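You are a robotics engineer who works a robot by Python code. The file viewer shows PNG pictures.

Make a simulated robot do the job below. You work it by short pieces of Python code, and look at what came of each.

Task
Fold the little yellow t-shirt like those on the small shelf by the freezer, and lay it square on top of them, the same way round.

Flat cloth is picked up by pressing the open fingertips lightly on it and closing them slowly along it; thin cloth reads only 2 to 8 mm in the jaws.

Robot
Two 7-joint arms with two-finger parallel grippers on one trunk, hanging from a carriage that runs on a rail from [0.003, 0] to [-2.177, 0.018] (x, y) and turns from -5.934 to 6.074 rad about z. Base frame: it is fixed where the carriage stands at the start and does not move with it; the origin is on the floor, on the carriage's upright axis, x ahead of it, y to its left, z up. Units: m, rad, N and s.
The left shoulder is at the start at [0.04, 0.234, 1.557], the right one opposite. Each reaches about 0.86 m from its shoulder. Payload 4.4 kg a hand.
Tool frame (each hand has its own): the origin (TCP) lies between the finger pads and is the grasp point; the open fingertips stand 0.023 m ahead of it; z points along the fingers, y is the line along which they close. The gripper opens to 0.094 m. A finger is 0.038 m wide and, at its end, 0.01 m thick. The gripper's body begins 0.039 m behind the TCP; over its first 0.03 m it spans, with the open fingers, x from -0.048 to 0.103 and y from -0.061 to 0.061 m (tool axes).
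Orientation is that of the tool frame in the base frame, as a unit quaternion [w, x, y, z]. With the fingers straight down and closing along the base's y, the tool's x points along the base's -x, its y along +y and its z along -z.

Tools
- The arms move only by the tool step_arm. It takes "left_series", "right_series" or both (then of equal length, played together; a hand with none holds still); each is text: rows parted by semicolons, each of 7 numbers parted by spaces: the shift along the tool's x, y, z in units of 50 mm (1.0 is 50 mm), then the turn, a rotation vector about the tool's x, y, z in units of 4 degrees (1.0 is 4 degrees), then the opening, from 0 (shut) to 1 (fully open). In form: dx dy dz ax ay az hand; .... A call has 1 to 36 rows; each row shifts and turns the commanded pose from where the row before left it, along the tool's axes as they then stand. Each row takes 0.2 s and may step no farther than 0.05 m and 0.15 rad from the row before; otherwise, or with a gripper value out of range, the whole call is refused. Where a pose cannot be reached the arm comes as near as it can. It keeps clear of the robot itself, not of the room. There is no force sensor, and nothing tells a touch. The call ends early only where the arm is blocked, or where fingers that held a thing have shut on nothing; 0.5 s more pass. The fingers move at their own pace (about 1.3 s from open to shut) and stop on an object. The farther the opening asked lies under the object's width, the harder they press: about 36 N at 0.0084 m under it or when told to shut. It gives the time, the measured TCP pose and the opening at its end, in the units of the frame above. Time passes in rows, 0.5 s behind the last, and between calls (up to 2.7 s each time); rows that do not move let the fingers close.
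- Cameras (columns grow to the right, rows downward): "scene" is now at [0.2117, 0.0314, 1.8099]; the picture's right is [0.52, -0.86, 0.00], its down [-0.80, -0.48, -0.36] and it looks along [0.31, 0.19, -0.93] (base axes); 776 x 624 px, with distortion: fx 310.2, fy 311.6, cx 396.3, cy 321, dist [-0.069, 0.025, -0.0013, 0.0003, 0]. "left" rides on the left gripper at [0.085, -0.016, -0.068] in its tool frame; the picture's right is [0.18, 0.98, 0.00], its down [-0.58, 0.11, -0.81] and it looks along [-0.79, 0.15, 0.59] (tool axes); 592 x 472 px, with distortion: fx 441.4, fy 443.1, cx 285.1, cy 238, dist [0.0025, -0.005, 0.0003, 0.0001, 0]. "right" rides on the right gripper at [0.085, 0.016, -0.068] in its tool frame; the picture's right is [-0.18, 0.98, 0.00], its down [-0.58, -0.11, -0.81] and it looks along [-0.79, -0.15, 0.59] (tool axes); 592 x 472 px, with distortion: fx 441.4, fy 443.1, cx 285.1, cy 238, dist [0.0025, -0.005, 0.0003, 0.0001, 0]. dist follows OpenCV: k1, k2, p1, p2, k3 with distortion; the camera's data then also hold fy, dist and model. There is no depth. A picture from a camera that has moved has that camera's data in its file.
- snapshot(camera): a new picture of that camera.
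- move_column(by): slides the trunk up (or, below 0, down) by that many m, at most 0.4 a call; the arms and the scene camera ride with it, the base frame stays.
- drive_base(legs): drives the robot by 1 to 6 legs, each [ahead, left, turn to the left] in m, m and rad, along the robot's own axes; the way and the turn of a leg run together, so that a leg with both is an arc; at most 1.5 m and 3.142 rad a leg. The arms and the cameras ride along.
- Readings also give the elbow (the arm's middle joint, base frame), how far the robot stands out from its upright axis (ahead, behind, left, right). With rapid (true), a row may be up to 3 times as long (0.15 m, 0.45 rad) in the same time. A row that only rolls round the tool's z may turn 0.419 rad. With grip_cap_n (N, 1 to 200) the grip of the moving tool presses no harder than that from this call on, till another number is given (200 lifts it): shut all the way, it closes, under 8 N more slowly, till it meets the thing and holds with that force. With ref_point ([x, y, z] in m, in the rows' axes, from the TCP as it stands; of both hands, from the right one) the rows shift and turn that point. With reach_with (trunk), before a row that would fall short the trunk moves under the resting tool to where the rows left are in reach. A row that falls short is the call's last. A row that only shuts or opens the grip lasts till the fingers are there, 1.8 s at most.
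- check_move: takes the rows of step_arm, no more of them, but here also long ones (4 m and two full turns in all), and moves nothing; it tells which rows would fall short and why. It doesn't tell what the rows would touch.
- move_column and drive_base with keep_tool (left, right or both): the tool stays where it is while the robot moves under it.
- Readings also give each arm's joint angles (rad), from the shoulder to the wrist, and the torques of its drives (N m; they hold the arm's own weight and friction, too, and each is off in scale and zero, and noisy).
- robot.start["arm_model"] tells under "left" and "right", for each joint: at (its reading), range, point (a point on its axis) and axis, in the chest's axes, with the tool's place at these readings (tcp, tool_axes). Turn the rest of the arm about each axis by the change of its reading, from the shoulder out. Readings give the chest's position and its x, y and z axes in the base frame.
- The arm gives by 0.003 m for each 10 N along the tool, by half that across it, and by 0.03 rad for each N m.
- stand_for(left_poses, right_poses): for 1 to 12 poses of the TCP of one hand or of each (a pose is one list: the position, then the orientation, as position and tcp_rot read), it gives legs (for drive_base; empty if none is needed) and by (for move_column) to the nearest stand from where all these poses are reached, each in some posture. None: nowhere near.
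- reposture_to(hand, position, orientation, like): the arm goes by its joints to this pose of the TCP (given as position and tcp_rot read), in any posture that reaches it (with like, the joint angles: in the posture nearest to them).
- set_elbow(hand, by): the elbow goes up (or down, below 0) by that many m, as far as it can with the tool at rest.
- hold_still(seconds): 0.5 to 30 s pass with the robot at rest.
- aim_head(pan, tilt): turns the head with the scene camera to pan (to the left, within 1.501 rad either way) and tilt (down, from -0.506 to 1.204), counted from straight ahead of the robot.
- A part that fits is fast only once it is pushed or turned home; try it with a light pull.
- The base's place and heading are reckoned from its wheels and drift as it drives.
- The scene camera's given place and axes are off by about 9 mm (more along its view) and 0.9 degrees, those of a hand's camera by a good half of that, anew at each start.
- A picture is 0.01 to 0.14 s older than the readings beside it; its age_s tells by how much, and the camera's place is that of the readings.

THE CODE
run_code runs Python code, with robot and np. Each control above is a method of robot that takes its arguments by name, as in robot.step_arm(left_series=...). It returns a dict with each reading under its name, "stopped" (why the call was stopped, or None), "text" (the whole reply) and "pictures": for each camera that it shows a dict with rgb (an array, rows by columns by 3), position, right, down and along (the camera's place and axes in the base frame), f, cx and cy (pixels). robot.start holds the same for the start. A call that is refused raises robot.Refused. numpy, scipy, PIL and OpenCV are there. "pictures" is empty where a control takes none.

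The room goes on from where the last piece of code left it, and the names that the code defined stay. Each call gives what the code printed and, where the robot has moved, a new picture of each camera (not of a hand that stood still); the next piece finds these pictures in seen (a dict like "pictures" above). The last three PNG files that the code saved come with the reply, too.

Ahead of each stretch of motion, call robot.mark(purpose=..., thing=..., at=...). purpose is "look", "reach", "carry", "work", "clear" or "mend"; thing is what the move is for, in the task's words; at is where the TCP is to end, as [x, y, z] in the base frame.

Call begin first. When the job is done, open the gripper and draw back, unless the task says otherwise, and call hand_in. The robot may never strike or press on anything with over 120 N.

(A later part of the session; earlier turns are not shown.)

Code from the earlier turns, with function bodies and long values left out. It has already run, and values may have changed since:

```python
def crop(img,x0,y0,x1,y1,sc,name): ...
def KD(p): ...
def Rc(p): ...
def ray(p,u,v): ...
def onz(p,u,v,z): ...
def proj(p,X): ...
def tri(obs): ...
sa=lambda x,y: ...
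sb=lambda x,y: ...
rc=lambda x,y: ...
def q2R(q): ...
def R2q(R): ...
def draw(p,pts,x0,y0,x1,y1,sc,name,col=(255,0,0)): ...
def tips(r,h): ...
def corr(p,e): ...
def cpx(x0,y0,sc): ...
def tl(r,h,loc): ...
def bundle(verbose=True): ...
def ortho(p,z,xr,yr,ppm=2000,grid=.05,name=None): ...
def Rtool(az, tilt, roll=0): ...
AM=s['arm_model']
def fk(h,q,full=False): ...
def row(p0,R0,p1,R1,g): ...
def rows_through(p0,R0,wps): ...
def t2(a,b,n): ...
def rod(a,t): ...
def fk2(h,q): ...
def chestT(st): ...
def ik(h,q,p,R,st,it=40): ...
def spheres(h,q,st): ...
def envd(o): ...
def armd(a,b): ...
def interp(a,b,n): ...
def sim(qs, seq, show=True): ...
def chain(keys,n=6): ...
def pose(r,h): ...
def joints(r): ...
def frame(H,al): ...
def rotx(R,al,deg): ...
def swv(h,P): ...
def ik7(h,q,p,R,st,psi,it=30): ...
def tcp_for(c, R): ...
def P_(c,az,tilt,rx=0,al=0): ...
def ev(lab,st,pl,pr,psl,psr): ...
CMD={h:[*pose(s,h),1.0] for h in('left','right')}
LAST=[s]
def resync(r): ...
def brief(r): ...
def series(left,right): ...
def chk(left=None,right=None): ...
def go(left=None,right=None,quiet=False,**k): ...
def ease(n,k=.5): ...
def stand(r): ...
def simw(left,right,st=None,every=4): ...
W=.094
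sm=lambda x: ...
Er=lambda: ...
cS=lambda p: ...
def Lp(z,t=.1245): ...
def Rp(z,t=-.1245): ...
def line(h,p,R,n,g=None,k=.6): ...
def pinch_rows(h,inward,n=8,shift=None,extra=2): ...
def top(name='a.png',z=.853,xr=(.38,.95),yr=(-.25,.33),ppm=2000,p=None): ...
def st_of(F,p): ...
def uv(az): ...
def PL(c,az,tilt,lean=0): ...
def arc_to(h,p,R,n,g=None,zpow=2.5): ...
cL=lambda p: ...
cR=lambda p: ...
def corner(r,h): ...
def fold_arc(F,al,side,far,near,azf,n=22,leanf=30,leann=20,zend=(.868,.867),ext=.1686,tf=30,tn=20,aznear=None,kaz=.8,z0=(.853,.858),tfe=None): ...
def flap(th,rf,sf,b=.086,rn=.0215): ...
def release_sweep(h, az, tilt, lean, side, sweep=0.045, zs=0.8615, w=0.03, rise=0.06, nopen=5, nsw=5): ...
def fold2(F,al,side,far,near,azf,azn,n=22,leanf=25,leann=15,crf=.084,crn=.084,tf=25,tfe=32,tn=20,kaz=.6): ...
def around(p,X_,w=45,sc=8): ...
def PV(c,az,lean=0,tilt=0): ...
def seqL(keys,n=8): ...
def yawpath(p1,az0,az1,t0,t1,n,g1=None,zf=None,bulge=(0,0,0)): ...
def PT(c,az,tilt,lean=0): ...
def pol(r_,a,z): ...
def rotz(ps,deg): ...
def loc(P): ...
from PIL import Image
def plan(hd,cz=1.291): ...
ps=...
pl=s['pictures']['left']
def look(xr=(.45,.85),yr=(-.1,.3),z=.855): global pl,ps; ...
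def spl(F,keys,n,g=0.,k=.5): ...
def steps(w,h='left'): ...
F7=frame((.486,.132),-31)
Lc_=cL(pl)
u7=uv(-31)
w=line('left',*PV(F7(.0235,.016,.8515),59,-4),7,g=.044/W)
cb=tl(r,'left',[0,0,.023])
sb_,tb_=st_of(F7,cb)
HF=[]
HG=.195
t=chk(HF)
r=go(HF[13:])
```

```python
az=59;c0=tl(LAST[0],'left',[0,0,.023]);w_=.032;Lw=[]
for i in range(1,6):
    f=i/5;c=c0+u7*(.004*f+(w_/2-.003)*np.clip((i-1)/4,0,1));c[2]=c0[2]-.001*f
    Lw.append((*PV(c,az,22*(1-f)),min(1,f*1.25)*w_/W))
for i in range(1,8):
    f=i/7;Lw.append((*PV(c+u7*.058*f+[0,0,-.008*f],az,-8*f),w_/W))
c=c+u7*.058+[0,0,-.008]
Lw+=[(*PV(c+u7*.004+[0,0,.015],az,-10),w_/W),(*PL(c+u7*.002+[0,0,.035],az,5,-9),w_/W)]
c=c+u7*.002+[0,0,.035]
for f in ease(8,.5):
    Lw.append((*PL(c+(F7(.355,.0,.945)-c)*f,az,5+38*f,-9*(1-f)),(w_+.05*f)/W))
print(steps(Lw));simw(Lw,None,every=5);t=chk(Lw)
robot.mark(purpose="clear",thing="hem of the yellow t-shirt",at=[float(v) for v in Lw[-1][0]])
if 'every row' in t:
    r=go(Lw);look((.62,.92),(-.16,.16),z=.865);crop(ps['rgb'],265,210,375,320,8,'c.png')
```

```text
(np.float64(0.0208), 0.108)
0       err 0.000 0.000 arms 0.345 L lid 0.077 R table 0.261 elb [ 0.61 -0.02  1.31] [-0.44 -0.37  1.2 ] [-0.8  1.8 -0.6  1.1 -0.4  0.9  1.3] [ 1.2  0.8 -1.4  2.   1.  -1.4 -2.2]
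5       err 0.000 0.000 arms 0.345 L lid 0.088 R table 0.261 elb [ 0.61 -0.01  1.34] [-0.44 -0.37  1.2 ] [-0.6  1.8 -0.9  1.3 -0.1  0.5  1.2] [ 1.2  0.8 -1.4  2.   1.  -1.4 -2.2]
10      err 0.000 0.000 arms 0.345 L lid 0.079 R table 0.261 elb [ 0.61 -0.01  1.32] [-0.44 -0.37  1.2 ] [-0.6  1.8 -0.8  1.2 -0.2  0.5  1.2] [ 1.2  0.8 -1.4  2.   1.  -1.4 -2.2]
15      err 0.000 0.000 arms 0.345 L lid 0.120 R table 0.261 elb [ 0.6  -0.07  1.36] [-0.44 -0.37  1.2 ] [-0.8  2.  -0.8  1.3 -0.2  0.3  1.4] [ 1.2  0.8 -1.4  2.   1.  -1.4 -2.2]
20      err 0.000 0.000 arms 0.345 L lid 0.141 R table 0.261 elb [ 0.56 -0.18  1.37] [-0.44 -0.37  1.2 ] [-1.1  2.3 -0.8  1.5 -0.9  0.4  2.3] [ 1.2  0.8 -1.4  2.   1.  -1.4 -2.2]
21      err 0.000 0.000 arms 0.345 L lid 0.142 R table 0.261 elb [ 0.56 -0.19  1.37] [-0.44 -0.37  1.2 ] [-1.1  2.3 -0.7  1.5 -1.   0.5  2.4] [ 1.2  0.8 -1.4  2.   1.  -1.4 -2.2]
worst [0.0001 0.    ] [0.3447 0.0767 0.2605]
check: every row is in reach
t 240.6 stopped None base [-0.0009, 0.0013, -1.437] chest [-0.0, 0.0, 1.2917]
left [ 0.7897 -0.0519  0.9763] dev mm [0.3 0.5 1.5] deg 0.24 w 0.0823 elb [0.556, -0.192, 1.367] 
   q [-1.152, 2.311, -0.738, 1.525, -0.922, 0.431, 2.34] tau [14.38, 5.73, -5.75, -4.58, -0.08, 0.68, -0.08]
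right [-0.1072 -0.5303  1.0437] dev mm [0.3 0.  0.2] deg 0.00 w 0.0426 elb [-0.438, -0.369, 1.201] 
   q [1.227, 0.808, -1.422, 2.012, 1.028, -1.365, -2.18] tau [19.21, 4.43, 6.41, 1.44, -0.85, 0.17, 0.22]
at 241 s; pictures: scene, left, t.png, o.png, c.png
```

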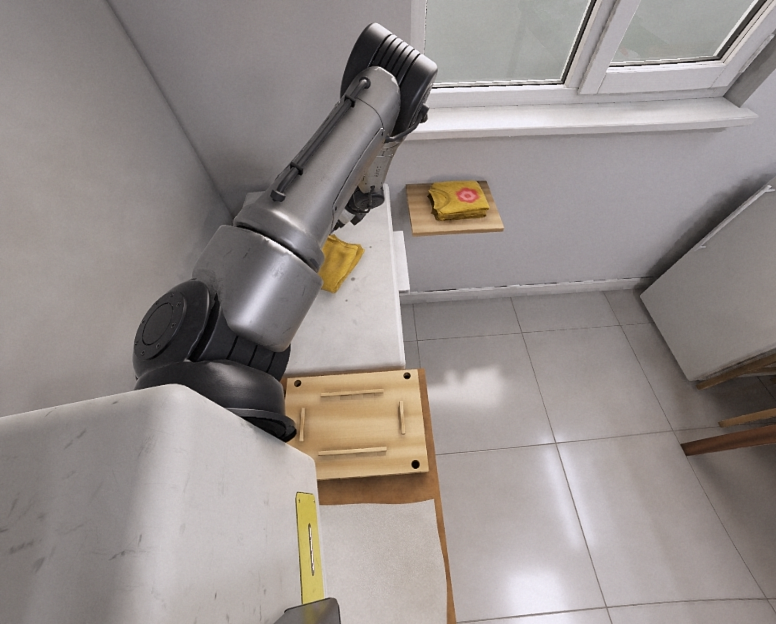

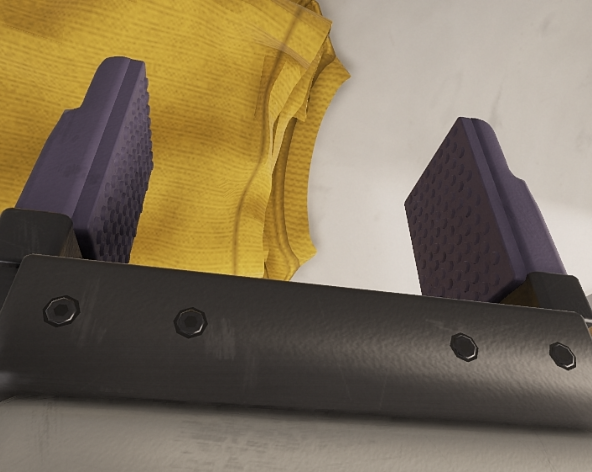

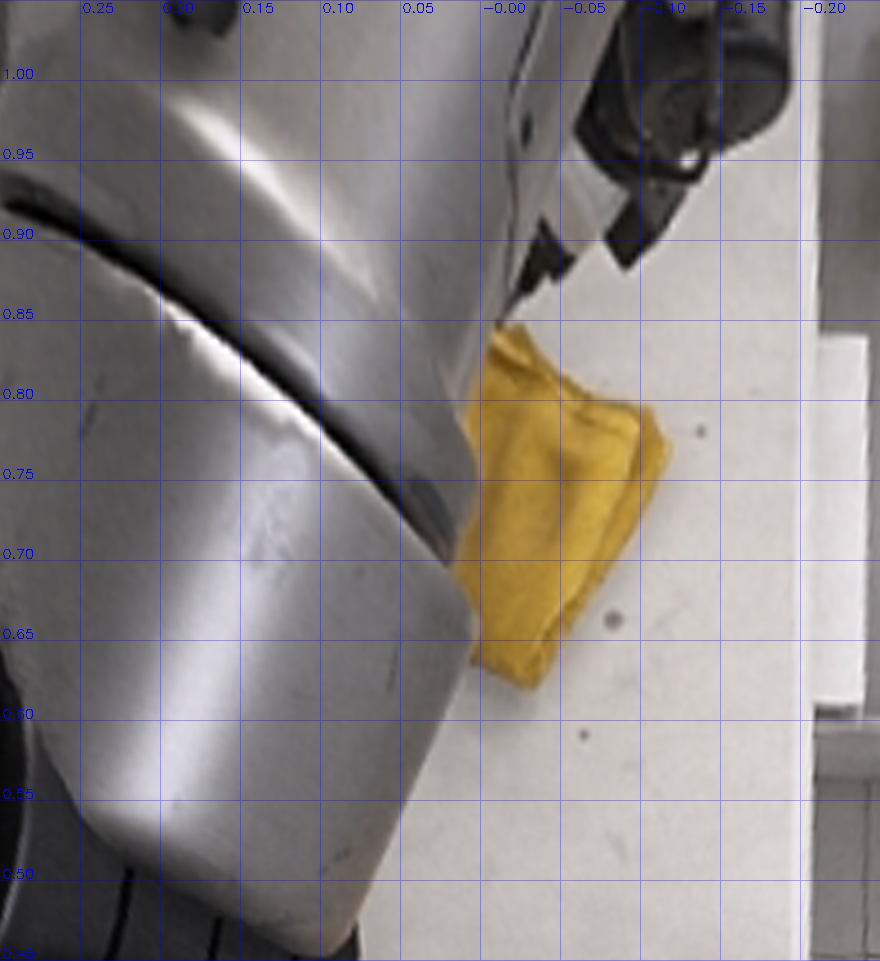

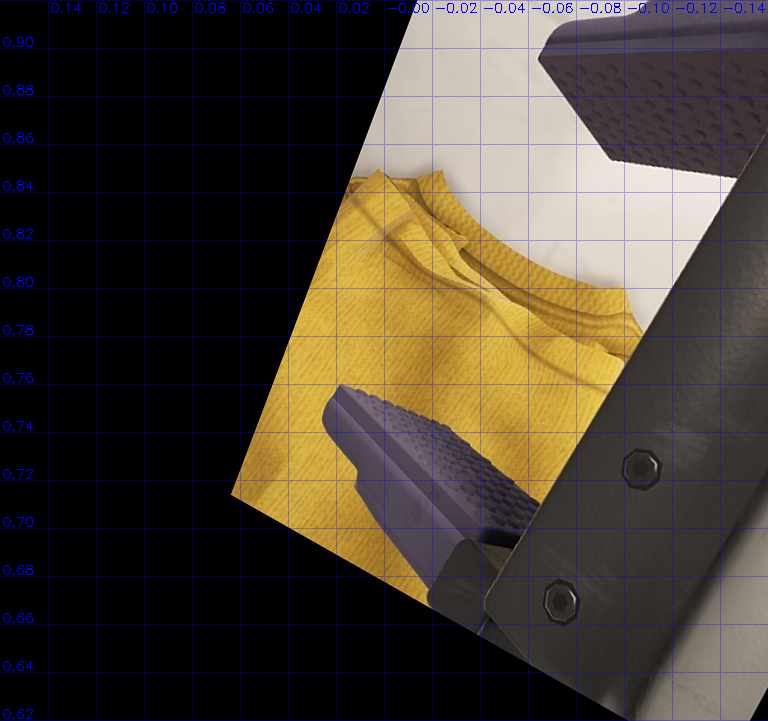

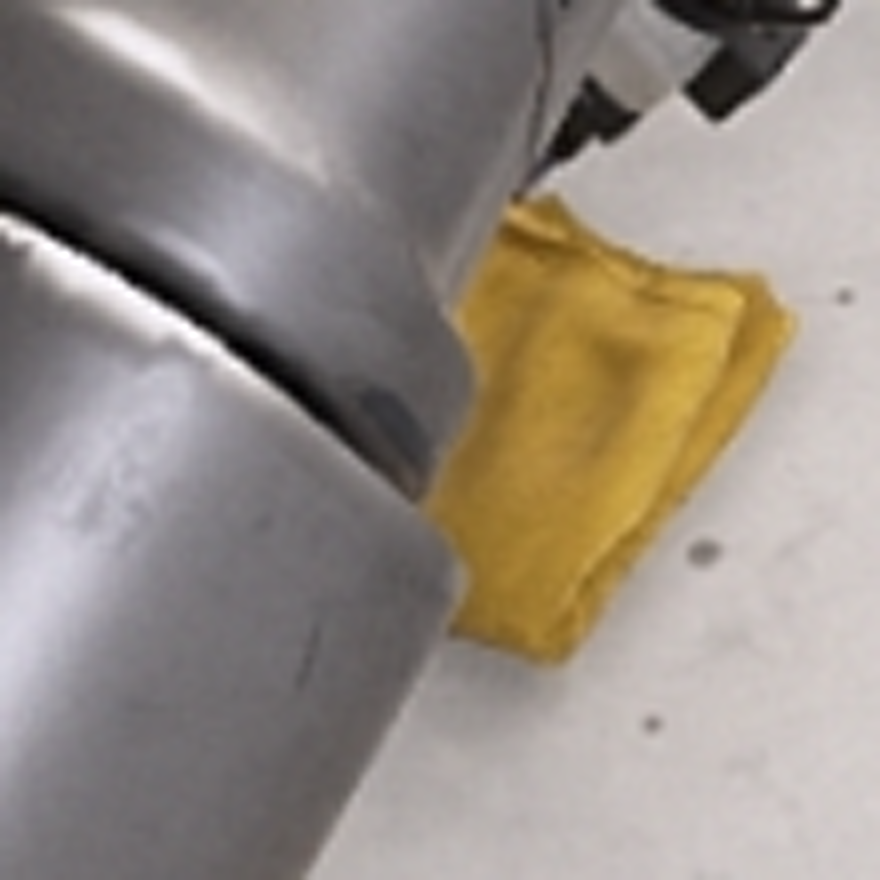

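```python
Lc_=cL(pl)
for n,a,z in(('nkL',(351,76),.855),('nkR',(317,251),.855),('colC',(310,165),.852),('col2',(309,200),.852),('hemC',(273,165),.860),('hemR',(265,275),.868),('hemL',(331,22),.866)):
    P_=onz(Lc_,*a,z);print(n,P_.round(4),np.round(st_of(F7,P_),4))
q0=joints(LAST[0]);st0=stand(LAST[0]);cl=tuple(CMD['left'][:2])
cN=F7(.345,-.003,.852)
def tail(sl): return [('pinch',sl,PL(cN,49,52,5)),('lift0',sl,PL(F7(.29,0,.94),49,58)),('lift',sl,PL(F7(.25,0,1.02),45,62)),('yaw',sl,PL([.86,-.15,1.03],15,62)),('swing',sl,PL([.90,-.40,1.03],-12,64)),('out',sl,PL([.93,-.53,1.02],-16,72)),
   ('start',sl,PL(pol(1.112,-30,.985),-16,82)),('mid',sl,PL(pol(1.108,-26.5,.93),-16,80)),('end',sl,PL(pol(1.097,-22.8,.875),-16,75)),('sweep',sl,PL([1.012,-.35,.865],-10,72))]
sl=(-106,1.08)
print('A');q,o=sim(q0,seqL([('now',st0,cl),('turn',(-106,1.29),cl),('low',sl,cl)]+tail(sl),12));print('worst',o[:,:2].max(0),o[:,2:].min(0))
print('B');q,o=sim(q0,seqL([('now',st0,cl),('low',(-82.3,1.08),cl),('turn',sl,cl)]+tail(sl),12));print('worst',o[:,:2].max(0),o[:,2:].min(0))
print(AM['left'] if 'left' in AM else AM)
```

```text
nkL [ 0.8527 -0.0238  0.855 ] [0.3946 0.0553]
nkR [ 0.802  -0.1024  0.855 ] [ 0.3916 -0.0381]
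colC [ 0.8164 -0.0577  0.852 ] [0.3809 0.0076]
col2 [ 0.8089 -0.0749  0.852 ] [ 0.3833 -0.0111]
hemC [ 0.7975 -0.0493  0.86  ] [0.3603 0.005 ]
hemR [ 0.7709 -0.099   0.868 ] [ 0.3632 -0.0512]
hemL [0.849  0.0022 0.866 ] [0.378  0.0757]
A
now     err 0.000 0.000 arms 0.345 L lid 0.142 R table 0.262 elb [ 0.56 -0.19  1.37] [-0.44 -0.37  1.2 ] [-1.1  2.3 -0.7  1.5 -1.   0.5  2.4] [ 1.2  0.8 -1.4  2.   1.  -1.4 -2.2]
turn    err 0.000 0.000 arms 0.345 L lid 0.142 R table 0.219 elb [ 0.55 -0.26  1.34] [-0.55 -0.16  1.2 ] [-0.7  1.9 -1.4  1.5 -0.8  0.2  2.1] [ 1.2  0.8 -1.4  2.   1.  -1.4 -2.2]
low     err 0.000 0.000 arms 0.345 L table 0.118 R table 0.028 elb [ 0.49 -0.22  1.3 ] [-0.55 -0.16  0.99] [-0.2  2.3 -1.9  1.7 -0.6  0.5  1.7] [ 1.2  0.8 -1.4  2.   1.  -1.4 -2.2]
pinch   err 0.000 0.000 arms 0.345 L lid 0.038 R table 0.028 elb [ 0.5  -0.32  1.19] [-0.55 -0.16  0.99] [-0.9  2.1 -1.5  1.7 -0.7  0.1  2. ] [ 1.2  0.8 -1.4  2.   1.  -1.4 -2.2]
lift0   err 0.000 0.000 arms 0.345 L table 0.118 R table 0.028 elb [ 0.46 -0.36  1.2 ] [-0.55 -0.16  0.99] [-1.   2.3 -1.7  2.  -0.7 -0.2  2. ] [ 1.2  0.8 -1.4  2.   1.  -1.4 -2.2]
lift    err 0.000 0.000 arms 0.345 L table 0.118 R table 0.028 elb [ 0.43 -0.37  1.22] [-0.55 -0.16  0.99] [-1.   2.4 -1.9  2.2 -0.8 -0.4  2. ] [ 1.2  0.8 -1.4  2.   1.  -1.4 -2.2]
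yaw     err 0.000 0.000 arms 0.345 L table 0.118 R table 0.028 elb [ 0.45 -0.36  1.23] [-0.55 -0.16  0.99] [-0.9  2.3 -1.8  1.7 -0.9 -0.4  1.9] [ 1.2  0.8 -1.4  2.   1.  -1.4 -2.2]
swing   err 0.000 0.000 arms 0.345 L table 0.118 R table 0.028 elb [ 0.43 -0.38  1.22] [-0.55 -0.16  0.99] [-1.   2.4 -1.5  1.3 -1.  -0.3  1.9] [ 1.2  0.8 -1.4  2.   1.  -1.4 -2.2]
out     err 0.000 0.000 arms 0.345 L table 0.118 R table 0.028 elb [ 0.48 -0.35  1.18] [-0.55 -0.16  0.99] [-1.   2.2 -1.1  0.8 -1.2  0.1  1.8] [ 1.2  0.8 -1.4  2.   1.  -1.4 -2.2]
start   err 0.007 0.000 arms 0.345 L table 0.118 R table 0.028 elb [ 0.53 -0.3   1.09] [-0.55 -0.16  0.99] [-1.1  1.8 -0.   0.4 -2.3  0.4  1.9] [ 1.2  0.8 -1.4  2.   1.  -1.4 -2.2]
mid     err 0.008 0.000 arms 0.345 L table 0.116 R table 0.028 elb [ 0.55 -0.27  1.08] [-0.55 -0.16  0.99] [-1.1  1.7 -0.   0.5 -2.5  0.4  2.1] [ 1.2  0.8 -1.4  2.   1.  -1.4 -2.2]
end     err 0.007 0.000 arms 0.345 L table 0.109 R table 0.028 elb [ 0.57 -0.23  1.06] [-0.55 -0.16  0.99] [-1.1  1.6 -0.   0.5 -2.6  0.3  2.2] [ 1.2  0.8 -1.4  2.   1.  -1.4 -2.2]
sweep   err 0.000 0.000 arms 0.345 L lid 0.079 R table 0.028 elb [ 0.56 -0.24  1.09] [-0.55 -0.16  0.99] [-0.8  1.7 -0.9  0.7 -2.6  0.3  2.9] [ 1.2  0.8 -1.4  2.   1.  -1.4 -2.2]
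worst [0.0078 0.    ] [0.3447 0.0378 0.0276]
B
now     err 0.000 0.000 arms 0.345 L lid 0.142 R table 0.262 elb [ 0.56 -0.19  1.37] [-0.44 -0.37  1.2 ] [-1.1  2.3 -0.7  1.5 -1.   0.5  2.4] [ 1.2  0.8 -1.4  2.   1.  -1.4 -2.2]
low     err 0.000 0.000 arms 0.345 L table 0.118 R table 0.061 elb [ 0.5  -0.13  1.32] [-0.44 -0.37  0.99] [-0.5  2.5 -1.1  1.7 -0.9  0.7  2. ] [ 1.2  0.8 -1.4  2.   1.  -1.4 -2.2]
turn    err 0.000 0.000 arms 0.345 L table 0.118 R table 0.028 elb [ 0.49 -0.19  1.31] [-0.55 -0.16  0.99] [-0.1  2.3 -1.9  1.7 -0.8  0.5  1.9] [ 1.2  0.8 -1.4  2.   1.  -1.4 -2.2]
pinch   err 0.000 0.000 arms 0.345 L lid 0.038 R table 0.028 elb [ 0.51 -0.3   1.2 ] [-0.55 -0.16  0.99] [-0.7  2.1 -1.6  1.7 -1.1  0.2  2.3] [ 1.2  0.8 -1.4  2.   1.  -1.4 -2.2]
lift0   err 0.000 0.000 arms 0.345 L table 0.118 R table 0.028 elb [ 0.46 -0.37  1.17] [-0.55 -0.16  0.99] [-1.1  2.3 -1.6  2.  -1.  -0.2  2.3] [ 1.2  0.8 -1.4  2.   1.  -1.4 -2.2]
lift    err 0.000 0.000 arms 0.345 L table 0.118 R table 0.028 elb [ 0.44 -0.39  1.19] [-0.55 -0.16  0.99] [-1.1  2.3 -1.8  2.2 -0.9 -0.4  2.1] [ 1.2  0.8 -1.4  2.   1.  -1.4 -2.2]
yaw     err 0.000 0.000 arms 0.345 L table 0.118 R table 0.028 elb [ 0.45 -0.38  1.19] [-0.55 -0.16  0.99] [-1.1  2.3 -1.8  1.7 -1.  -0.5  2.1] [ 1.2  0.8 -1.4  2.   1.  -1.4 -2.2]
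swing   err 0.000 0.000 arms 0.345 L table 0.118 R table 0.028 elb [ 0.42 -0.4   1.19] [-0.55 -0.16  0.99] [-1.1  2.4 -1.6  1.3 -1.  -0.4  2.1] [ 1.2  0.8 -1.4  2.   1.  -1.4 -2.2]
out     err 0.000 0.000 arms 0.345 L table 0.118 R table 0.028 elb [ 0.49 -0.34  1.18] [-0.55 -0.16  0.99] [-0.9  2.2 -1.   0.8 -1.5  0.2  1.9] [ 1.2  0.8 -1.4  2.   1.  -1.4 -2.2]
start   err 0.007 0.000 arms 0.345 L table 0.118 R table 0.028 elb [ 0.53 -0.3   1.09] [-0.55 -0.16  0.99] [-1.1  1.8 -0.   0.4 -2.3  0.4  1.9] [ 1.2  0.8 -1.4  2.   1.  -1.4 -2.2]
mid     err 0.008 0.000 arms 0.345 L table 0.116 R table 0.028 elb [ 0.55 -0.27  1.08] [-0.55 -0.16  0.99] [-1.1  1.7 -0.   0.5 -2.5  0.4  2.1] [ 1.2  0.8 -1.4  2.   1.  -1.4 -2.2]
end     err 0.007 0.000 arms 0.345 L table 0.109 R table 0.028 elb [ 0.57 -0.23  1.06] [-0.55 -0.16  0.99] [-1.1  1.6 -0.   0.5 -2.6  0.3  2.2] [ 1.2  0.8 -1.4  2.   1.  -1.4 -2.2]
sweep   err 0.000 0.000 arms 0.345 L lid 0.079 R table 0.028 elb [ 0.56 -0.24  1.09] [-0.55 -0.16  0.99] [-0.8  1.7 -0.9  0.7 -2.6  0.3  2.9] [ 1.2  0.8 -1.4  2.   1.  -1.4 -2.2]
worst [0.0078 0.    ] [0.3447 0.0378 0.0276]
{'at': [0.49009, 0.38572, -0.27943, 1.51721, 0.49288, -1.89333, 0.25115], 'range': [[-1.15192, 2.96706], [-0.40143, 2.56563], [-2.56563, 2.56563], [0.03491, 2.51327], [-2.86234, 2.86234], [-2.00713, 2.00713], [-3.00197, 3.00197]], 'point': [[0.04, 0.1614, 0.0], [0.04, 0.2344, 0.0], [0.089, 0.2766, -0.0918], [0.2314, 0.3673, -0.2948], [0.3392, 0.355, -0.2879], [0.5426, 0.303, -0.2178], [0.5426, 0.303, -0.2728]], 'axis': [[0.0, -1.0, 0.0], [0.8823, 0.0, 0.4708], [-0.4362, -0.3763, 0.8174], [-0.073, -0.8906, -0.4489], [-0.9189, 0.235, -0.3167], [-0.2477, -0.9688, -0.0002], [0.0002, -0.0003, 1.0]], 'slides': [False, False, False, False, False, False, False], 'tcp': [0.5426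, 0.303, -0.3798], 'tool_axes': [[-1.0, -0.0009, 0.0002], [-0.0009, 1.0, 0.0003], [-0.0002, 0.0003, -1.0]]}
at 241 s; pictures: none, as the robot has not moved
```

```python
qq=np.array([0,1.5,0,.3,0,0,0.])
best=[]
for q4 in np.linspace(.035,.8,40):
    qq[3]=q4;X_,R_,P_,A_=fk2('left',qq);best.append((np.linalg.norm(P_[5]-P_[1]),q4,np.linalg.norm(X_-P_[5])))
DW,q4b,LT=max(best);print(DW,q4b,LT)
def wrist(c,az,tilt,lean=0):
    p_,R_=PL(c,az,tilt,lean);return p_-R_[:,2]*LT
def shoulder(st): Rb,tb=chestT(st);return Rb@np.array([.04,.2344,0])+tb
from scipy.optimize import brentq
def rmax(a,z,az,tilt,st,lean=0): return brentq(lambda r_:np.linalg.norm(wrist(pol(r_,a,z),az,tilt,lean)-shoulder(st))-DW,.9,1.3)
for cz in(1.08,1.06):
  for az in(-16,-24):
    print(cz,az,'start',[round(rmax(-30,.98,az,t_,(-106,cz)),4) for t_ in(65,72,80,88)],'end',[round(rmax(-23,.875,az,t_,(-106,cz)),4) for t_ in(65,72,80)],[round(rmax(-23,.89,az,t_,(-106,cz)),4) for t_ in(72,80)])
print(LAST[0]['text'][:200]);print([l for l in LAST[0]['text'].split('\n') if 'travel' in l or 'stands' in l])
print(robot.stand_for(left_poses=[[*map(float,PL(pol(1.11,-30,.98),-20,82)[0]),*map(float,R2q(PL(pol(1.11,-30,.98),-20,82)[1]))]])['text'])
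print(robot.stand_for(left_poses=[[*map(float,PL(pol(1.10,-23,.875),-20,78)[0]),*map(float,R2q(PL(pol(1.10,-23,.875),-20,78)[1]))]])['text'])
```

```text
0.7027338242974812 0.1723076923076923 0.16199999985184121
1.08 -16 start [1.0925, 1.1019, 1.109, 1.1118] end [1.0901, 1.0969, 1.1006] [1.0996, 1.1038]
1.08 -24 start [1.0977, 1.1076, 1.1151, 1.1181] end [1.0911, 1.0981, 1.1019] [1.1007, 1.1051]
1.06 -16 start [1.0923, 1.1024, 1.1101, 1.1137] end [1.0929, 1.1004, 1.1048] [1.1026, 1.1076]
1.06 -24 start [1.0976, 1.1081, 1.1162, 1.12] end [1.094, 1.1015, 1.1061] [1.1037, 1.1088]
time_s: 240.6
left_position: [0.7897, -0.0519, 0.9763]
left_tcp_rot: [-0.179, 0.811, 0.458, 0.318]
left_gripper_width: 0.0823
left_joint angles: [-1.152, 2.311, -0.738, 1.525, -0.922, 0.431, 2.34]
lef
['trunk travel left (down, up): [-0.429, 0.341]', 'stands out: [0.59, 0.09, 0.83, 0.55]']
legs: None
by: None
legs: None
by: None
at 241 s; pictures: scene
```

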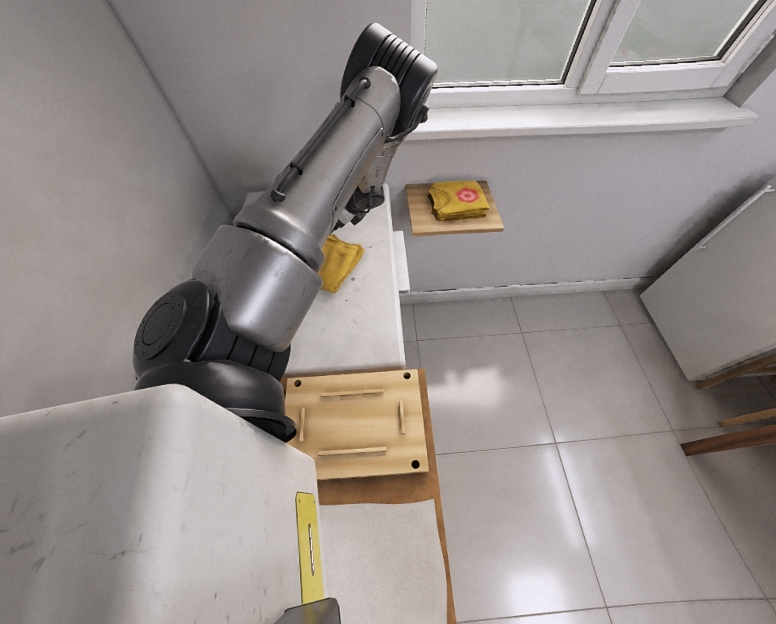

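```python
robot.mark(purpose='reach',thing='folded yellow t-shirt (neck edge)',at=[.785,-.05,.885])
r=robot.drive_base(legs=[[0,0.004,float(np.radians(-23.5))]],keep_tool='left');LAST[0]=r;brief(r);resync(r)
if not r['stopped']:
    r=robot.move_column(by=float(1.085-r['chest position'][2]),keep_tool='left');LAST[0]=r;brief(r);resync(r)
    r=robot.aim_head(pan=1.49,tilt=0.7);LAST[0]=r
    print(r['text'][-400:])
    look((.62,.92),(-.16,.16),z=.856)
    ortho(cS(ps),.829,(.87,1.18),(-.62,-.30),2600,name='b.png')
```

```text
t 244.4 stopped None base [0.0007, 0.003, -1.835] chest [-0.0, 0.0, 1.2912]
left [ 0.7894 -0.0474  0.9755] dev mm [0.  5.  0.7] deg 0.39 w 0.0823 elb [0.554, -0.255, 1.344] 
   q [-0.771, 1.864, -1.375, 1.499, -0.71, 0.243, 2.093] tau [-2.63, 12.3, -7.91, -3.55, -0.14, 0.43, -0.02]
right [-0.3071 -0.4455  1.0435] dev mm [-199.6   84.8    0. ] deg 23.04 w 0.0426 elb [-0.548, -0.168, 1.201] 
   q [1.227, 0.808, -1.422, 2.012, 1.028, -1.367, -2.18] tau [20.02, 4.02, 7.17, 1.79, -0.73, 0.05, 0.23]
t 247.8 stopped None base [0.0008, 0.003, -1.835] chest [-0.0, 0.0, 1.0851]
left [ 0.7891 -0.0473  0.976 ] dev mm [-0.3  0.1  0.5] deg 0.22 w 0.0823 elb [0.495, -0.226, 1.302] 
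   q [-0.253, 2.285, -1.84, 1.662, -0.579, 0.438, 1.677] tau [-1.73, 15.8, -6.95, -7.18, -0.22, 0.21, -0.1]
right [-0.3072 -0.4456  0.8378] dev mm [  -0.1   -0.1 -205.7] deg 0.00 w 0.0426 elb [-0.548, -0.168, 0.995] 
   q [1.229, 0.808, -1.424, 2.012, 1.03, -1.365, -2.178] tau [19.18, 3.76, 7.13, 1.88, -0.73, 0.02, 0.19]
2, 1.028, -1.365, -2.18]
right_joint torques: [19.31, 4.14, 6.83, 1.57, -0.77, 0.08, 0.19]
right_elbow: [-0.547, -0.168, 0.995]
trunk travel left (down, up): [-0.222, 0.548]
robot x, y, heading: [0.0007, 0.003, -1.835]
stands out: [0.59, 0.2, 0.83, 0.55]
chest position: [-0.0, 0.0, 1.0853]
chest axes: [[-0.2639, -0.9645, 0.0], [0.9645, -0.2639, 0.0], [0.0, 0.0, 1.0]]
head pan, tilt: [1.492, 0.698]
at 249 s; pictures: scene, right, left, t.png, o.png, b.png
```

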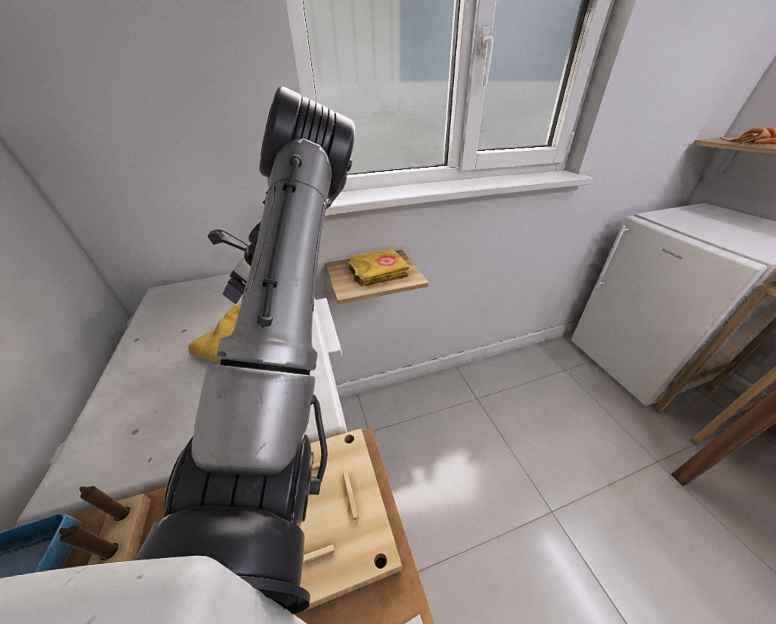

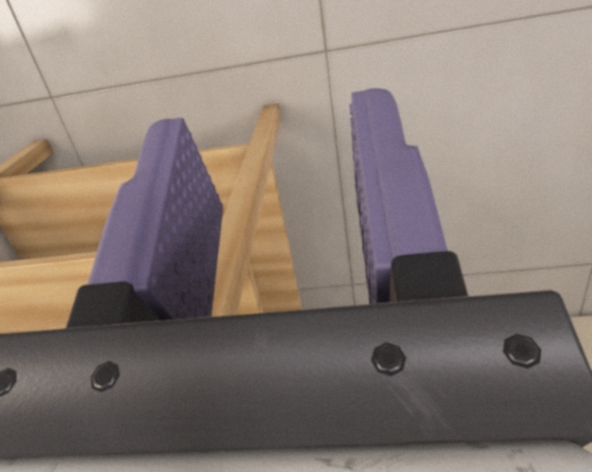

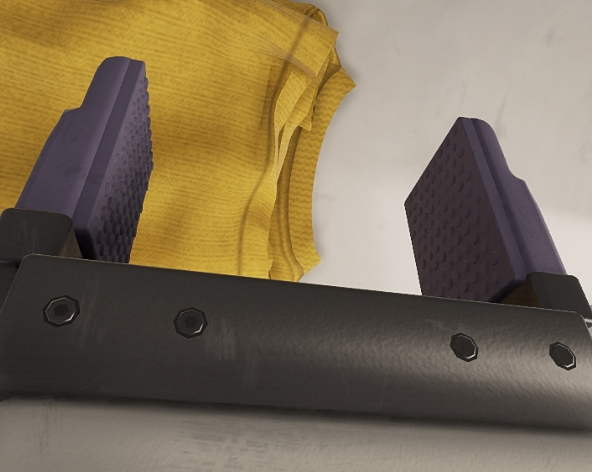

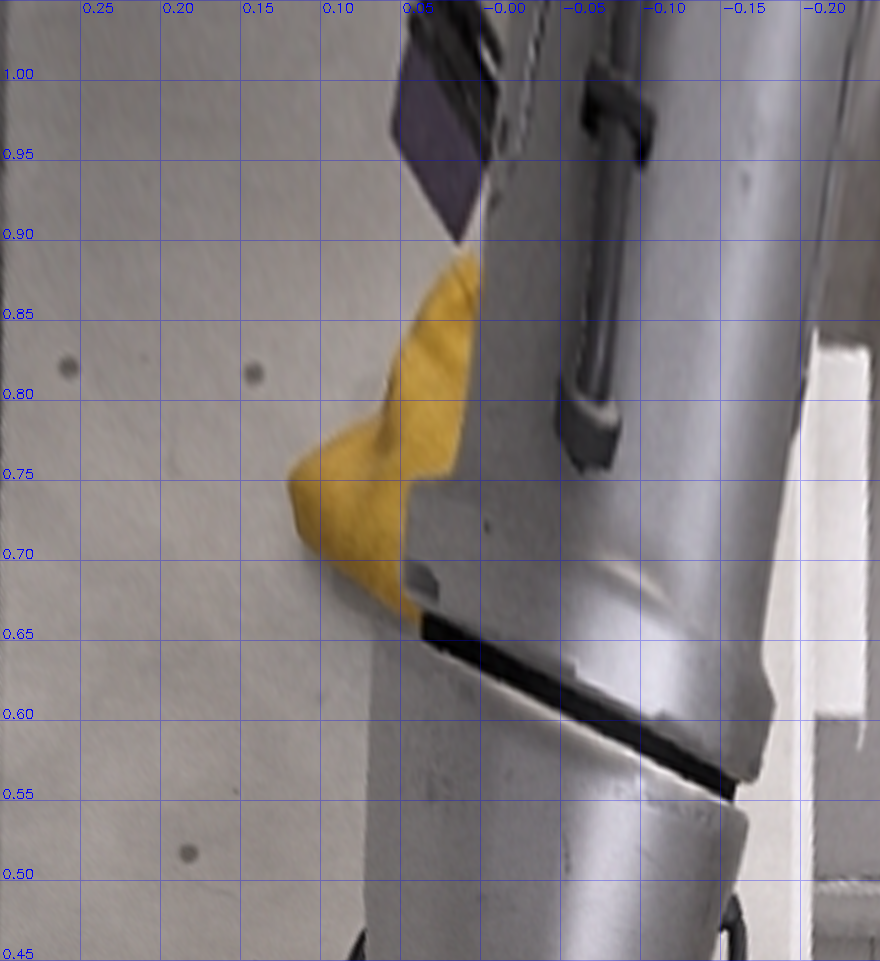

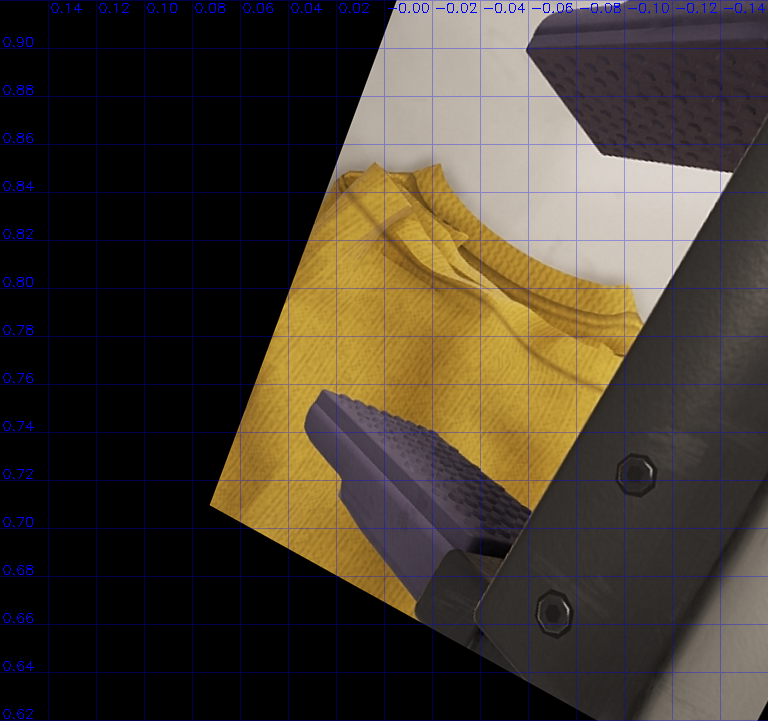

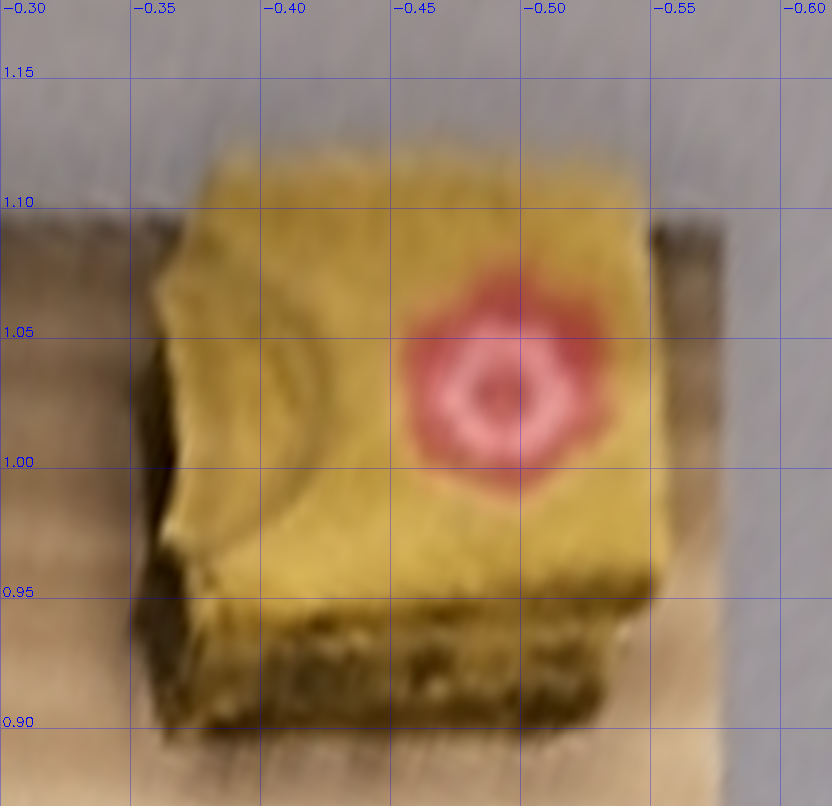

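```python
Lc_=cL(pl)
for n,a,z in(('nkL',(356,84),.855),('nkR',(320,259),.855),('colC',(314,172),.852),('col2',(313,207),.852),('hemC',(277,172),.860)):
    P_=onz(Lc_,*a,z);print(n,P_.round(4),np.round(st_of(F7,P_),4))
st=stand(LAST[0]);print(st)
F0_=lambda x,y,z:np.array([x,y,z])
cN=np.array([.797,-.05,.852])
keys=[(*cN,49,52,4),(*cN+[-.02,.012,.05],49,55,0),(*F7(.27,.01,.96),49,60,0),(*F7(.25,.01,1.02),45,62,0),(.82,-.12,1.03,20,62,0),(.88,-.36,1.03,-10,63,0),(.92,-.51,1.025,-18,70,0),
      (*pol(1.108,-30,.985),-18,82,0),(*pol(1.105,-26.5,.93),-18,80,0),(*pol(1.096,-23,.878),-18,76,0),(1.012,-.35,.868,-12,72,0)]
w=[(*PL(k_[:3],*k_[3:]),0.) for k_ in keys]
t=chk(w)
w=[(*PL(cN,49,52,4),0.)]+spl(F0_,keys,35,k=0);t=chk(w);simw(w,None,every=3)
print([round(rmax(-30,.98,-18,t_,st),4) for t_ in(72,80,88)],[round(rmax(-23,.878,-18,t_,st),4) for t_ in(72,76,80)])
```

```text
nkL [ 0.8528 -0.0227  0.855 ] [0.3941 0.0563]
nkR [ 0.8015 -0.1015  0.855 ] [ 0.3907 -0.0377]
colC [ 0.8163 -0.0563  0.852 ] [0.3801 0.0087]
col2 [ 0.8089 -0.0737  0.852 ] [ 0.3827 -0.01  ]
hemC [ 0.7973 -0.0479  0.86  ] [0.3595 0.0061]
(np.float64(-105.13775540650606), 1.0853)
check: left hand would fall short: row 8, 9, 10 (row 8: joint 1 at its end (1 is at the shoulder); short by 0.006 m and 0.017 rad; another posture of the arm reaches the last pose; with reach_with the robot looks for a place from which the rows are in reach)
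check: left hand would fall short: row 27, 29, 30, 31, 32, 33, 34 (row 27: joint 1 at its end (1 is at the shoulder); short by 0.01 m and 0.035 rad; another posture of the arm reaches the last pose; with reach_with the robot looks for a place from which the rows are in reach)
0       err 0.000 0.000 arms 0.345 L lid 0.038 R table 0.033 elb [ 0.51 -0.31  1.19] [-0.55 -0.17  1.  ] [-0.9  2.1 -1.5  1.7 -0.7  0.1  2. ] [ 1.2  0.8 -1.4  2.   1.  -1.4 -2.2]
3       err 0.000 0.000 arms 0.345 L lid 0.112 R table 0.033 elb [ 0.47 -0.35  1.2 ] [-0.55 -0.17  1.  ] [-1.   2.2 -1.6  2.  -0.7 -0.1  2. ] [ 1.2  0.8 -1.4  2.   1.  -1.4 -2.2]
6       err 0.000 0.000 arms 0.345 L table 0.123 R table 0.033 elb [ 0.44 -0.37  1.22] [-0.55 -0.17  1.  ] [-1.   2.3 -1.8  2.2 -0.7 -0.3  1.9] [ 1.2  0.8 -1.4  2.   1.  -1.4 -2.2]
9       err 0.000 0.000 arms 0.345 L table 0.123 R table 0.033 elb [ 0.44 -0.37  1.22] [-0.55 -0.17  1.  ] [-1.   2.4 -1.8  2.1 -0.8 -0.4  1.9] [ 1.2  0.8 -1.4  2.   1.  -1.4 -2.2]
12      err 0.000 0.000 arms 0.345 L table 0.123 R table 0.033 elb [ 0.43 -0.37  1.23] [-0.55 -0.17  1.  ] [-1.   2.4 -1.8  1.9 -0.8 -0.4  1.9] [ 1.2  0.8 -1.4  2.   1.  -1.4 -2.2]
15      err 0.000 0.000 arms 0.345 L table 0.123 R table 0.033 elb [ 0.42 -0.38  1.22] [-0.55 -0.17  1.  ] [-1.   2.4 -1.7  1.8 -0.8 -0.5  1.8] [ 1.2  0.8 -1.4  2.   1.  -1.4 -2.2]
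18      err 0.000 0.000 arms 0.345 L table 0.123 R table 0.033 elb [ 0.41 -0.39  1.22] [-0.55 -0.17  1.  ] [-1.   2.4 -1.6  1.6 -0.8 -0.5  1.8] [ 1.2  0.8 -1.4  2.   1.  -1.4 -2.2]
21      err 0.000 0.000 arms 0.345 L table 0.123 R table 0.033 elb [ 0.42 -0.39  1.22] [-0.55 -0.17  1.  ] [-1.   2.4 -1.5  1.4 -0.9 -0.4  1.9] [ 1.2  0.8 -1.4  2.   1.  -1.4 -2.2]
24      err 0.000 0.000 arms 0.345 L table 0.123 R table 0.033 elb [ 0.44 -0.38  1.19] [-0.55 -0.17  1.  ] [-1.1  2.3 -1.4  1.1 -1.1 -0.2  2. ] [ 1.2  0.8 -1.4  2.   1.  -1.4 -2.2]
27      err 0.001 0.000 arms 0.345 L table 0.123 R table 0.033 elb [ 0.53 -0.3   1.1 ] [-0.55 -0.17  1.  ] [-1.1  1.9 -0.   0.5 -2.3  0.4  2. ] [ 1.2  0.8 -1.4  2.   1.  -1.4 -2.2]
30      err 0.006 0.000 arms 0.345 L table 0.122 R table 0.033 elb [ 0.56 -0.26  1.08] [-0.55 -0.17  1.  ] [-1.1  1.7 -0.   0.5 -2.6  0.4  2.2] [ 1.2  0.8 -1.4  2.   1.  -1.4 -2.2]
33      err 0.004 0.000 arms 0.345 L lid 0.109 R table 0.033 elb [ 0.57 -0.22  1.06] [-0.55 -0.17  1.  ] [-1.1  1.6 -0.   0.5 -2.8  0.3  2.4] [ 1.2  0.8 -1.4  2.   1.  -1.4 -2.2]
35      err 0.000 0.000 arms 0.345 L lid 0.078 R table 0.033 elb [ 0.57 -0.23  1.09] [-0.55 -0.17  1.  ] [-0.8  1.7 -0.9  0.7 -2.8  0.3  3. ] [ 1.2  0.8 -1.4  2.   1.  -1.4 -2.2]
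worst [0.0101 0.    ] [0.3447 0.0385 0.0334]
[1.103, 1.11, 1.1126] [1.0973, 1.0997, 1.1009]
at 249 s; pictures: scene
```

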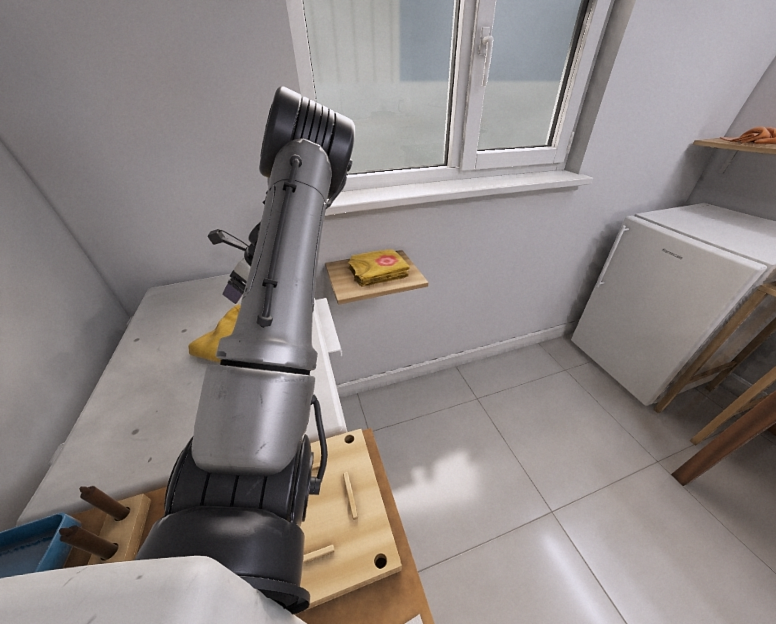

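```python
st=stand(LAST[0]);qn=joints(LAST[0])
def swivel(q,ps,st,q1t,h='left'):
    q=q.copy()
    for it in range(400):
        X_,Rt_,P_,A_=fk2(h,q);J=np.vstack([np.cross(A_,X_-P_).T,A_.T]);N=np.linalg.svd(J)[2][-1]
        if abs(q[0]-q1t)<.01:break
        q=q+N*np.sign(N[0]*(q1t-q[0]))*.02;q,e=ik(h,q,ps[0],ps[1],st)
    return q,e
hov=PL(cN+[0,0,.075],49,50,3)
qh,e=ik('left',qn['left'],*hov,st)
wp=[(*hov,0.),(*PL(cN+[0,0,.04],49,51,4),0.),(*PL(cN,49,52,4),0.)]+spl(F0_,keys,45,k=0)
for q1t in(.5,.9,1.3,1.7):
    qa,e=swivel(qh,hov,st,q1t);print('q1',q1t,qa.round(2),round(e,4))
    q,o=sim({'left':qa,'right':qn['right']},[(str(i) if i in(2,12,24,33,37,41,45,47) else '',st,w_[:2],None) for i,w_ in enumerate(wp)]);print('worst',o[:,:2].max(0),o[:,2:].min(0))
```

```text
q1 0.5 [ 0.5   2.38 -1.8   1.72 -1.73  0.97  2.24] 0.0001
2       err 0.000 0.000 arms 0.345 L lid 0.038 R table 0.033 elb [ 0.55 -0.08  1.25] [-0.55 -0.17  1.  ] [ 0.5  2.2 -1.9  1.7 -1.8  0.9  2.4] [ 1.2  0.8 -1.4  2.   1.  -1.4 -2.2]
12      err 0.011 0.000 arms 0.345 L table 0.123 R table 0.033 elb [ 0.43 -0.21  1.37] [-0.55 -0.17  1.  ] [-0.2  2.5 -1.9  2.1 -2.2  0.5  3. ] [ 1.2  0.8 -1.4  2.   1.  -1.4 -2.2]
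24      err 0.000 0.000 arms 0.345 L table 0.123 R table 0.033 elb [ 0.46 -0.22  1.34] [-0.55 -0.17  1.  ] [-0.2  2.4 -1.5  1.7 -2.5  0.3  2.8] [ 1.2  0.8 -1.4  2.   1.  -1.4 -2.2]
33      err 0.000 0.000 arms 0.345 L table 0.123 R table 0.033 elb [ 0.48 -0.33  1.24] [-0.55 -0.17  1.  ] [-0.7  2.2 -1.1  1.  -2.4  0.1  2.8] [ 1.2  0.8 -1.4  2.   1.  -1.4 -2.2]
37      err 0.004 0.000 arms 0.345 L table 0.123 R table 0.033 elb [ 0.54 -0.3   1.1 ] [-0.55 -0.17  1.  ] [-1.1  1.8 -0.   0.5 -2.4  0.4  2. ] [ 1.2  0.8 -1.4  2.   1.  -1.4 -2.2]
41      err 0.007 0.000 arms 0.345 L table 0.121 R table 0.033 elb [ 0.56 -0.25  1.08] [-0.55 -0.17  1.  ] [-1.1  1.7 -0.   0.5 -2.7  0.4  2.3] [ 1.2  0.8 -1.4  2.   1.  -1.4 -2.2]
45      err 0.000 0.000 arms 0.345 L lid 0.100 R table 0.033 elb [ 0.57 -0.22  1.06] [-0.55 -0.17  1.  ] [-1.1  1.6 -0.   0.5 -2.8  0.3  2.4] [ 1.2  0.8 -1.4  2.   1.  -1.4 -2.2]
47      err 0.000 0.000 arms 0.345 L lid 0.078 R table 0.033 elb [ 0.57 -0.23  1.09] [-0.55 -0.17  1.  ] [-0.8  1.7 -0.9  0.7 -2.8  0.3  3. ] [ 1.2  0.8 -1.4  2.   1.  -1.4 -2.2]
worst [0.0109 0.    ] [0.3447 0.0385 0.0334]
q1 0.9 [ 0.9   2.44 -1.77  1.72 -1.95  1.3   2.14] 0.0002
2       err 0.000 0.000 arms 0.345 L lid 0.038 R table 0.033 elb [0.55 0.01 1.21] [-0.55 -0.17  1.  ] [ 1.   2.3 -1.9  1.7 -2.   1.3  2.3] [ 1.2  0.8 -1.4  2.   1.  -1.4 -2.2]
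12      err 0.011 0.000 arms 0.345 L table 0.123 R table 0.033 elb [ 0.43 -0.21  1.37] [-0.55 -0.17  1.  ] [-0.2  2.5 -1.9  2.1 -2.2  0.5  3. ] [ 1.2  0.8 -1.4  2.   1.  -1.4 -2.2]
24      err 0.000 0.000 arms 0.345 L table 0.123 R table 0.033 elb [ 0.46 -0.22  1.34] [-0.55 -0.17  1.  ] [-0.2  2.4 -1.5  1.7 -2.5  0.3  2.8] [ 1.2  0.8 -1.4  2.   1.  -1.4 -2.2]
33      err 0.000 0.000 arms 0.345 L table 0.123 R table 0.033 elb [ 0.48 -0.33  1.24] [-0.55 -0.17  1.  ] [-0.7  2.2 -1.1  1.  -2.4  0.1  2.8] [ 1.2  0.8 -1.4  2.   1.  -1.4 -2.2]
37      err 0.004 0.000 arms 0.345 L table 0.123 R table 0.033 elb [ 0.54 -0.3   1.1 ] [-0.55 -0.17  1.  ] [-1.1  1.8 -0.   0.5 -2.4  0.4  2. ] [ 1.2  0.8 -1.4  2.   1.  -1.4 -2.2]
41      err 0.007 0.000 arms 0.345 L table 0.121 R table 0.033 elb [ 0.56 -0.25  1.08] [-0.55 -0.17  1.  ] [-1.1  1.7 -0.   0.5 -2.7  0.4  2.3] [ 1.2  0.8 -1.4  2.   1.  -1.4 -2.2]
45      err 0.000 0.000 arms 0.345 L lid 0.100 R table 0.033 elb [ 0.57 -0.22  1.06] [-0.55 -0.17  1.  ] [-1.1  1.6 -0.   0.5 -2.8  0.3  2.4] [ 1.2  0.8 -1.4  2.   1.  -1.4 -2.2]
47      err 0.000 0.000 arms 0.345 L lid 0.078 R table 0.033 elb [ 0.57 -0.23  1.09] [-0.55 -0.17  1.  ] [-0.8  1.7 -0.9  0.7 -2.8  0.3  3. ] [ 1.2  0.8 -1.4  2.   1.  -1.4 -2.2]
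worst [0.0109 0.    ] [0.3447 0.0385 0.0334]
q1 1.3 [ 1.3   2.49 -1.7   1.72 -2.2   1.62  1.97] 0.0001
2       err 0.000 0.000 arms 0.345 L lid 0.038 R table 0.033 elb [0.54 0.08 1.12] [-0.55 -0.17  1.  ] [ 1.4  2.4 -1.9  1.7 -2.3  1.6  2.1] [ 1.2  0.8 -1.4  2.   1.  -1.4 -2.2]
12      err 0.011 0.000 arms 0.345 L table 0.123 R table 0.033 elb [ 0.43 -0.21  1.37] [-0.55 -0.17  1.  ] [-0.2  2.5 -1.9  2.1 -2.2  0.5  3. ] [ 1.2  0.8 -1.4  2.   1.  -1.4 -2.2]
24      err 0.000 0.000 arms 0.345 L table 0.123 R table 0.033 elb [ 0.46 -0.22  1.34] [-0.55 -0.17  1.  ] [-0.2  2.4 -1.5  1.7 -2.5  0.3  2.8] [ 1.2  0.8 -1.4  2.   1.  -1.4 -2.2]
33      err 0.000 0.000 arms 0.345 L table 0.123 R table 0.033 elb [ 0.48 -0.33  1.24] [-0.55 -0.17  1.  ] [-0.7  2.2 -1.1  1.  -2.4  0.1  2.8] [ 1.2  0.8 -1.4  2.   1.  -1.4 -2.2]
37      err 0.004 0.000 arms 0.345 L table 0.123 R table 0.033 elb [ 0.54 -0.3   1.1 ] [-0.55 -0.17  1.  ] [-1.1  1.8 -0.   0.5 -2.4  0.4  2. ] [ 1.2  0.8 -1.4  2.   1.  -1.4 -2.2]
41      err 0.007 0.000 arms 0.345 L table 0.121 R table 0.033 elb [ 0.56 -0.25  1.08] [-0.55 -0.17  1.  ] [-1.1  1.7 -0.   0.5 -2.7  0.4  2.3] [ 1.2  0.8 -1.4  2.   1.  -1.4 -2.2]
45      err 0.000 0.000 arms 0.345 L lid 0.100 R table 0.033 elb [ 0.57 -0.22  1.06] [-0.55 -0.17  1.  ] [-1.1  1.6 -0.   0.5 -2.8  0.3  2.4] [ 1.2  0.8 -1.4  2.   1.  -1.4 -2.2]
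47      err 0.000 0.000 arms 0.345 L lid 0.078 R table 0.033 elb [ 0.57 -0.23  1.09] [-0.55 -0.17  1.  ] [-0.8  1.7 -0.9  0.7 -2.8  0.3  3. ] [ 1.2  0.8 -1.4  2.   1.  -1.4 -2.2]
worst [0.0109 0.    ] [0.3447 0.0385 0.0334]
q1 1.7 [ 1.7   2.52 -1.61  1.72 -2.52  1.88  1.71] 0.0002
2       err 0.000 0.000 arms 0.345 L lid 0.038 R table 0.033 elb [0.52 0.1  1.02] [-0.55 -0.17  1.  ] [ 1.8  2.5 -1.8  1.7 -2.6  1.8  1.8] [ 1.2  0.8 -1.4  2.   1.  -1.4 -2.2]
12      err 0.011 0.000 arms 0.345 L table 0.123 R table 0.033 elb [ 0.43 -0.21  1.37] [-0.55 -0.17  1.  ] [-0.2  2.5 -1.9  2.1 -2.2  0.5  3. ] [ 1.2  0.8 -1.4  2.   1.  -1.4 -2.2]
24      err 0.000 0.000 arms 0.345 L table 0.123 R table 0.033 elb [ 0.46 -0.22  1.34] [-0.55 -0.17  1.  ] [-0.2  2.4 -1.5  1.7 -2.5  0.3  2.8] [ 1.2  0.8 -1.4  2.   1.  -1.4 -2.2]
33      err 0.000 0.000 arms 0.345 L table 0.123 R table 0.033 elb [ 0.48 -0.33  1.24] [-0.55 -0.17  1.  ] [-0.7  2.2 -1.1  1.  -2.4  0.1  2.8] [ 1.2  0.8 -1.4  2.   1.  -1.4 -2.2]
37      err 0.004 0.000 arms 0.345 L table 0.123 R table 0.033 elb [ 0.54 -0.3   1.1 ] [-0.55 -0.17  1.  ] [-1.1  1.8 -0.   0.5 -2.4  0.4  2. ] [ 1.2  0.8 -1.4  2.   1.  -1.4 -2.2]
41      err 0.007 0.000 arms 0.345 L table 0.121 R table 0.033 elb [ 0.56 -0.25  1.08] [-0.55 -0.17  1.  ] [-1.1  1.7 -0.   0.5 -2.7  0.4  2.3] [ 1.2  0.8 -1.4  2.   1.  -1.4 -2.2]
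45      err 0.000 0.000 arms 0.345 L lid 0.100 R table 0.033 elb [ 0.57 -0.22  1.06] [-0.55 -0.17  1.  ] [-1.1  1.6 -0.   0.5 -2.8  0.3  2.4] [ 1.2  0.8 -1.4  2.   1.  -1.4 -2.2]
47      err 0.000 0.000 arms 0.345 L lid 0.078 R table 0.033 elb [ 0.57 -0.23  1.09] [-0.55 -0.17  1.  ] [-0.8  1.7 -0.9  0.7 -2.8  0.3  3. ] [ 1.2  0.8 -1.4  2.   1.  -1.4 -2.2]
worst [0.0109 0.    ] [0.3447 0.0385 0.0334]
at 249 s; pictures: none, as the robot has not moved
```

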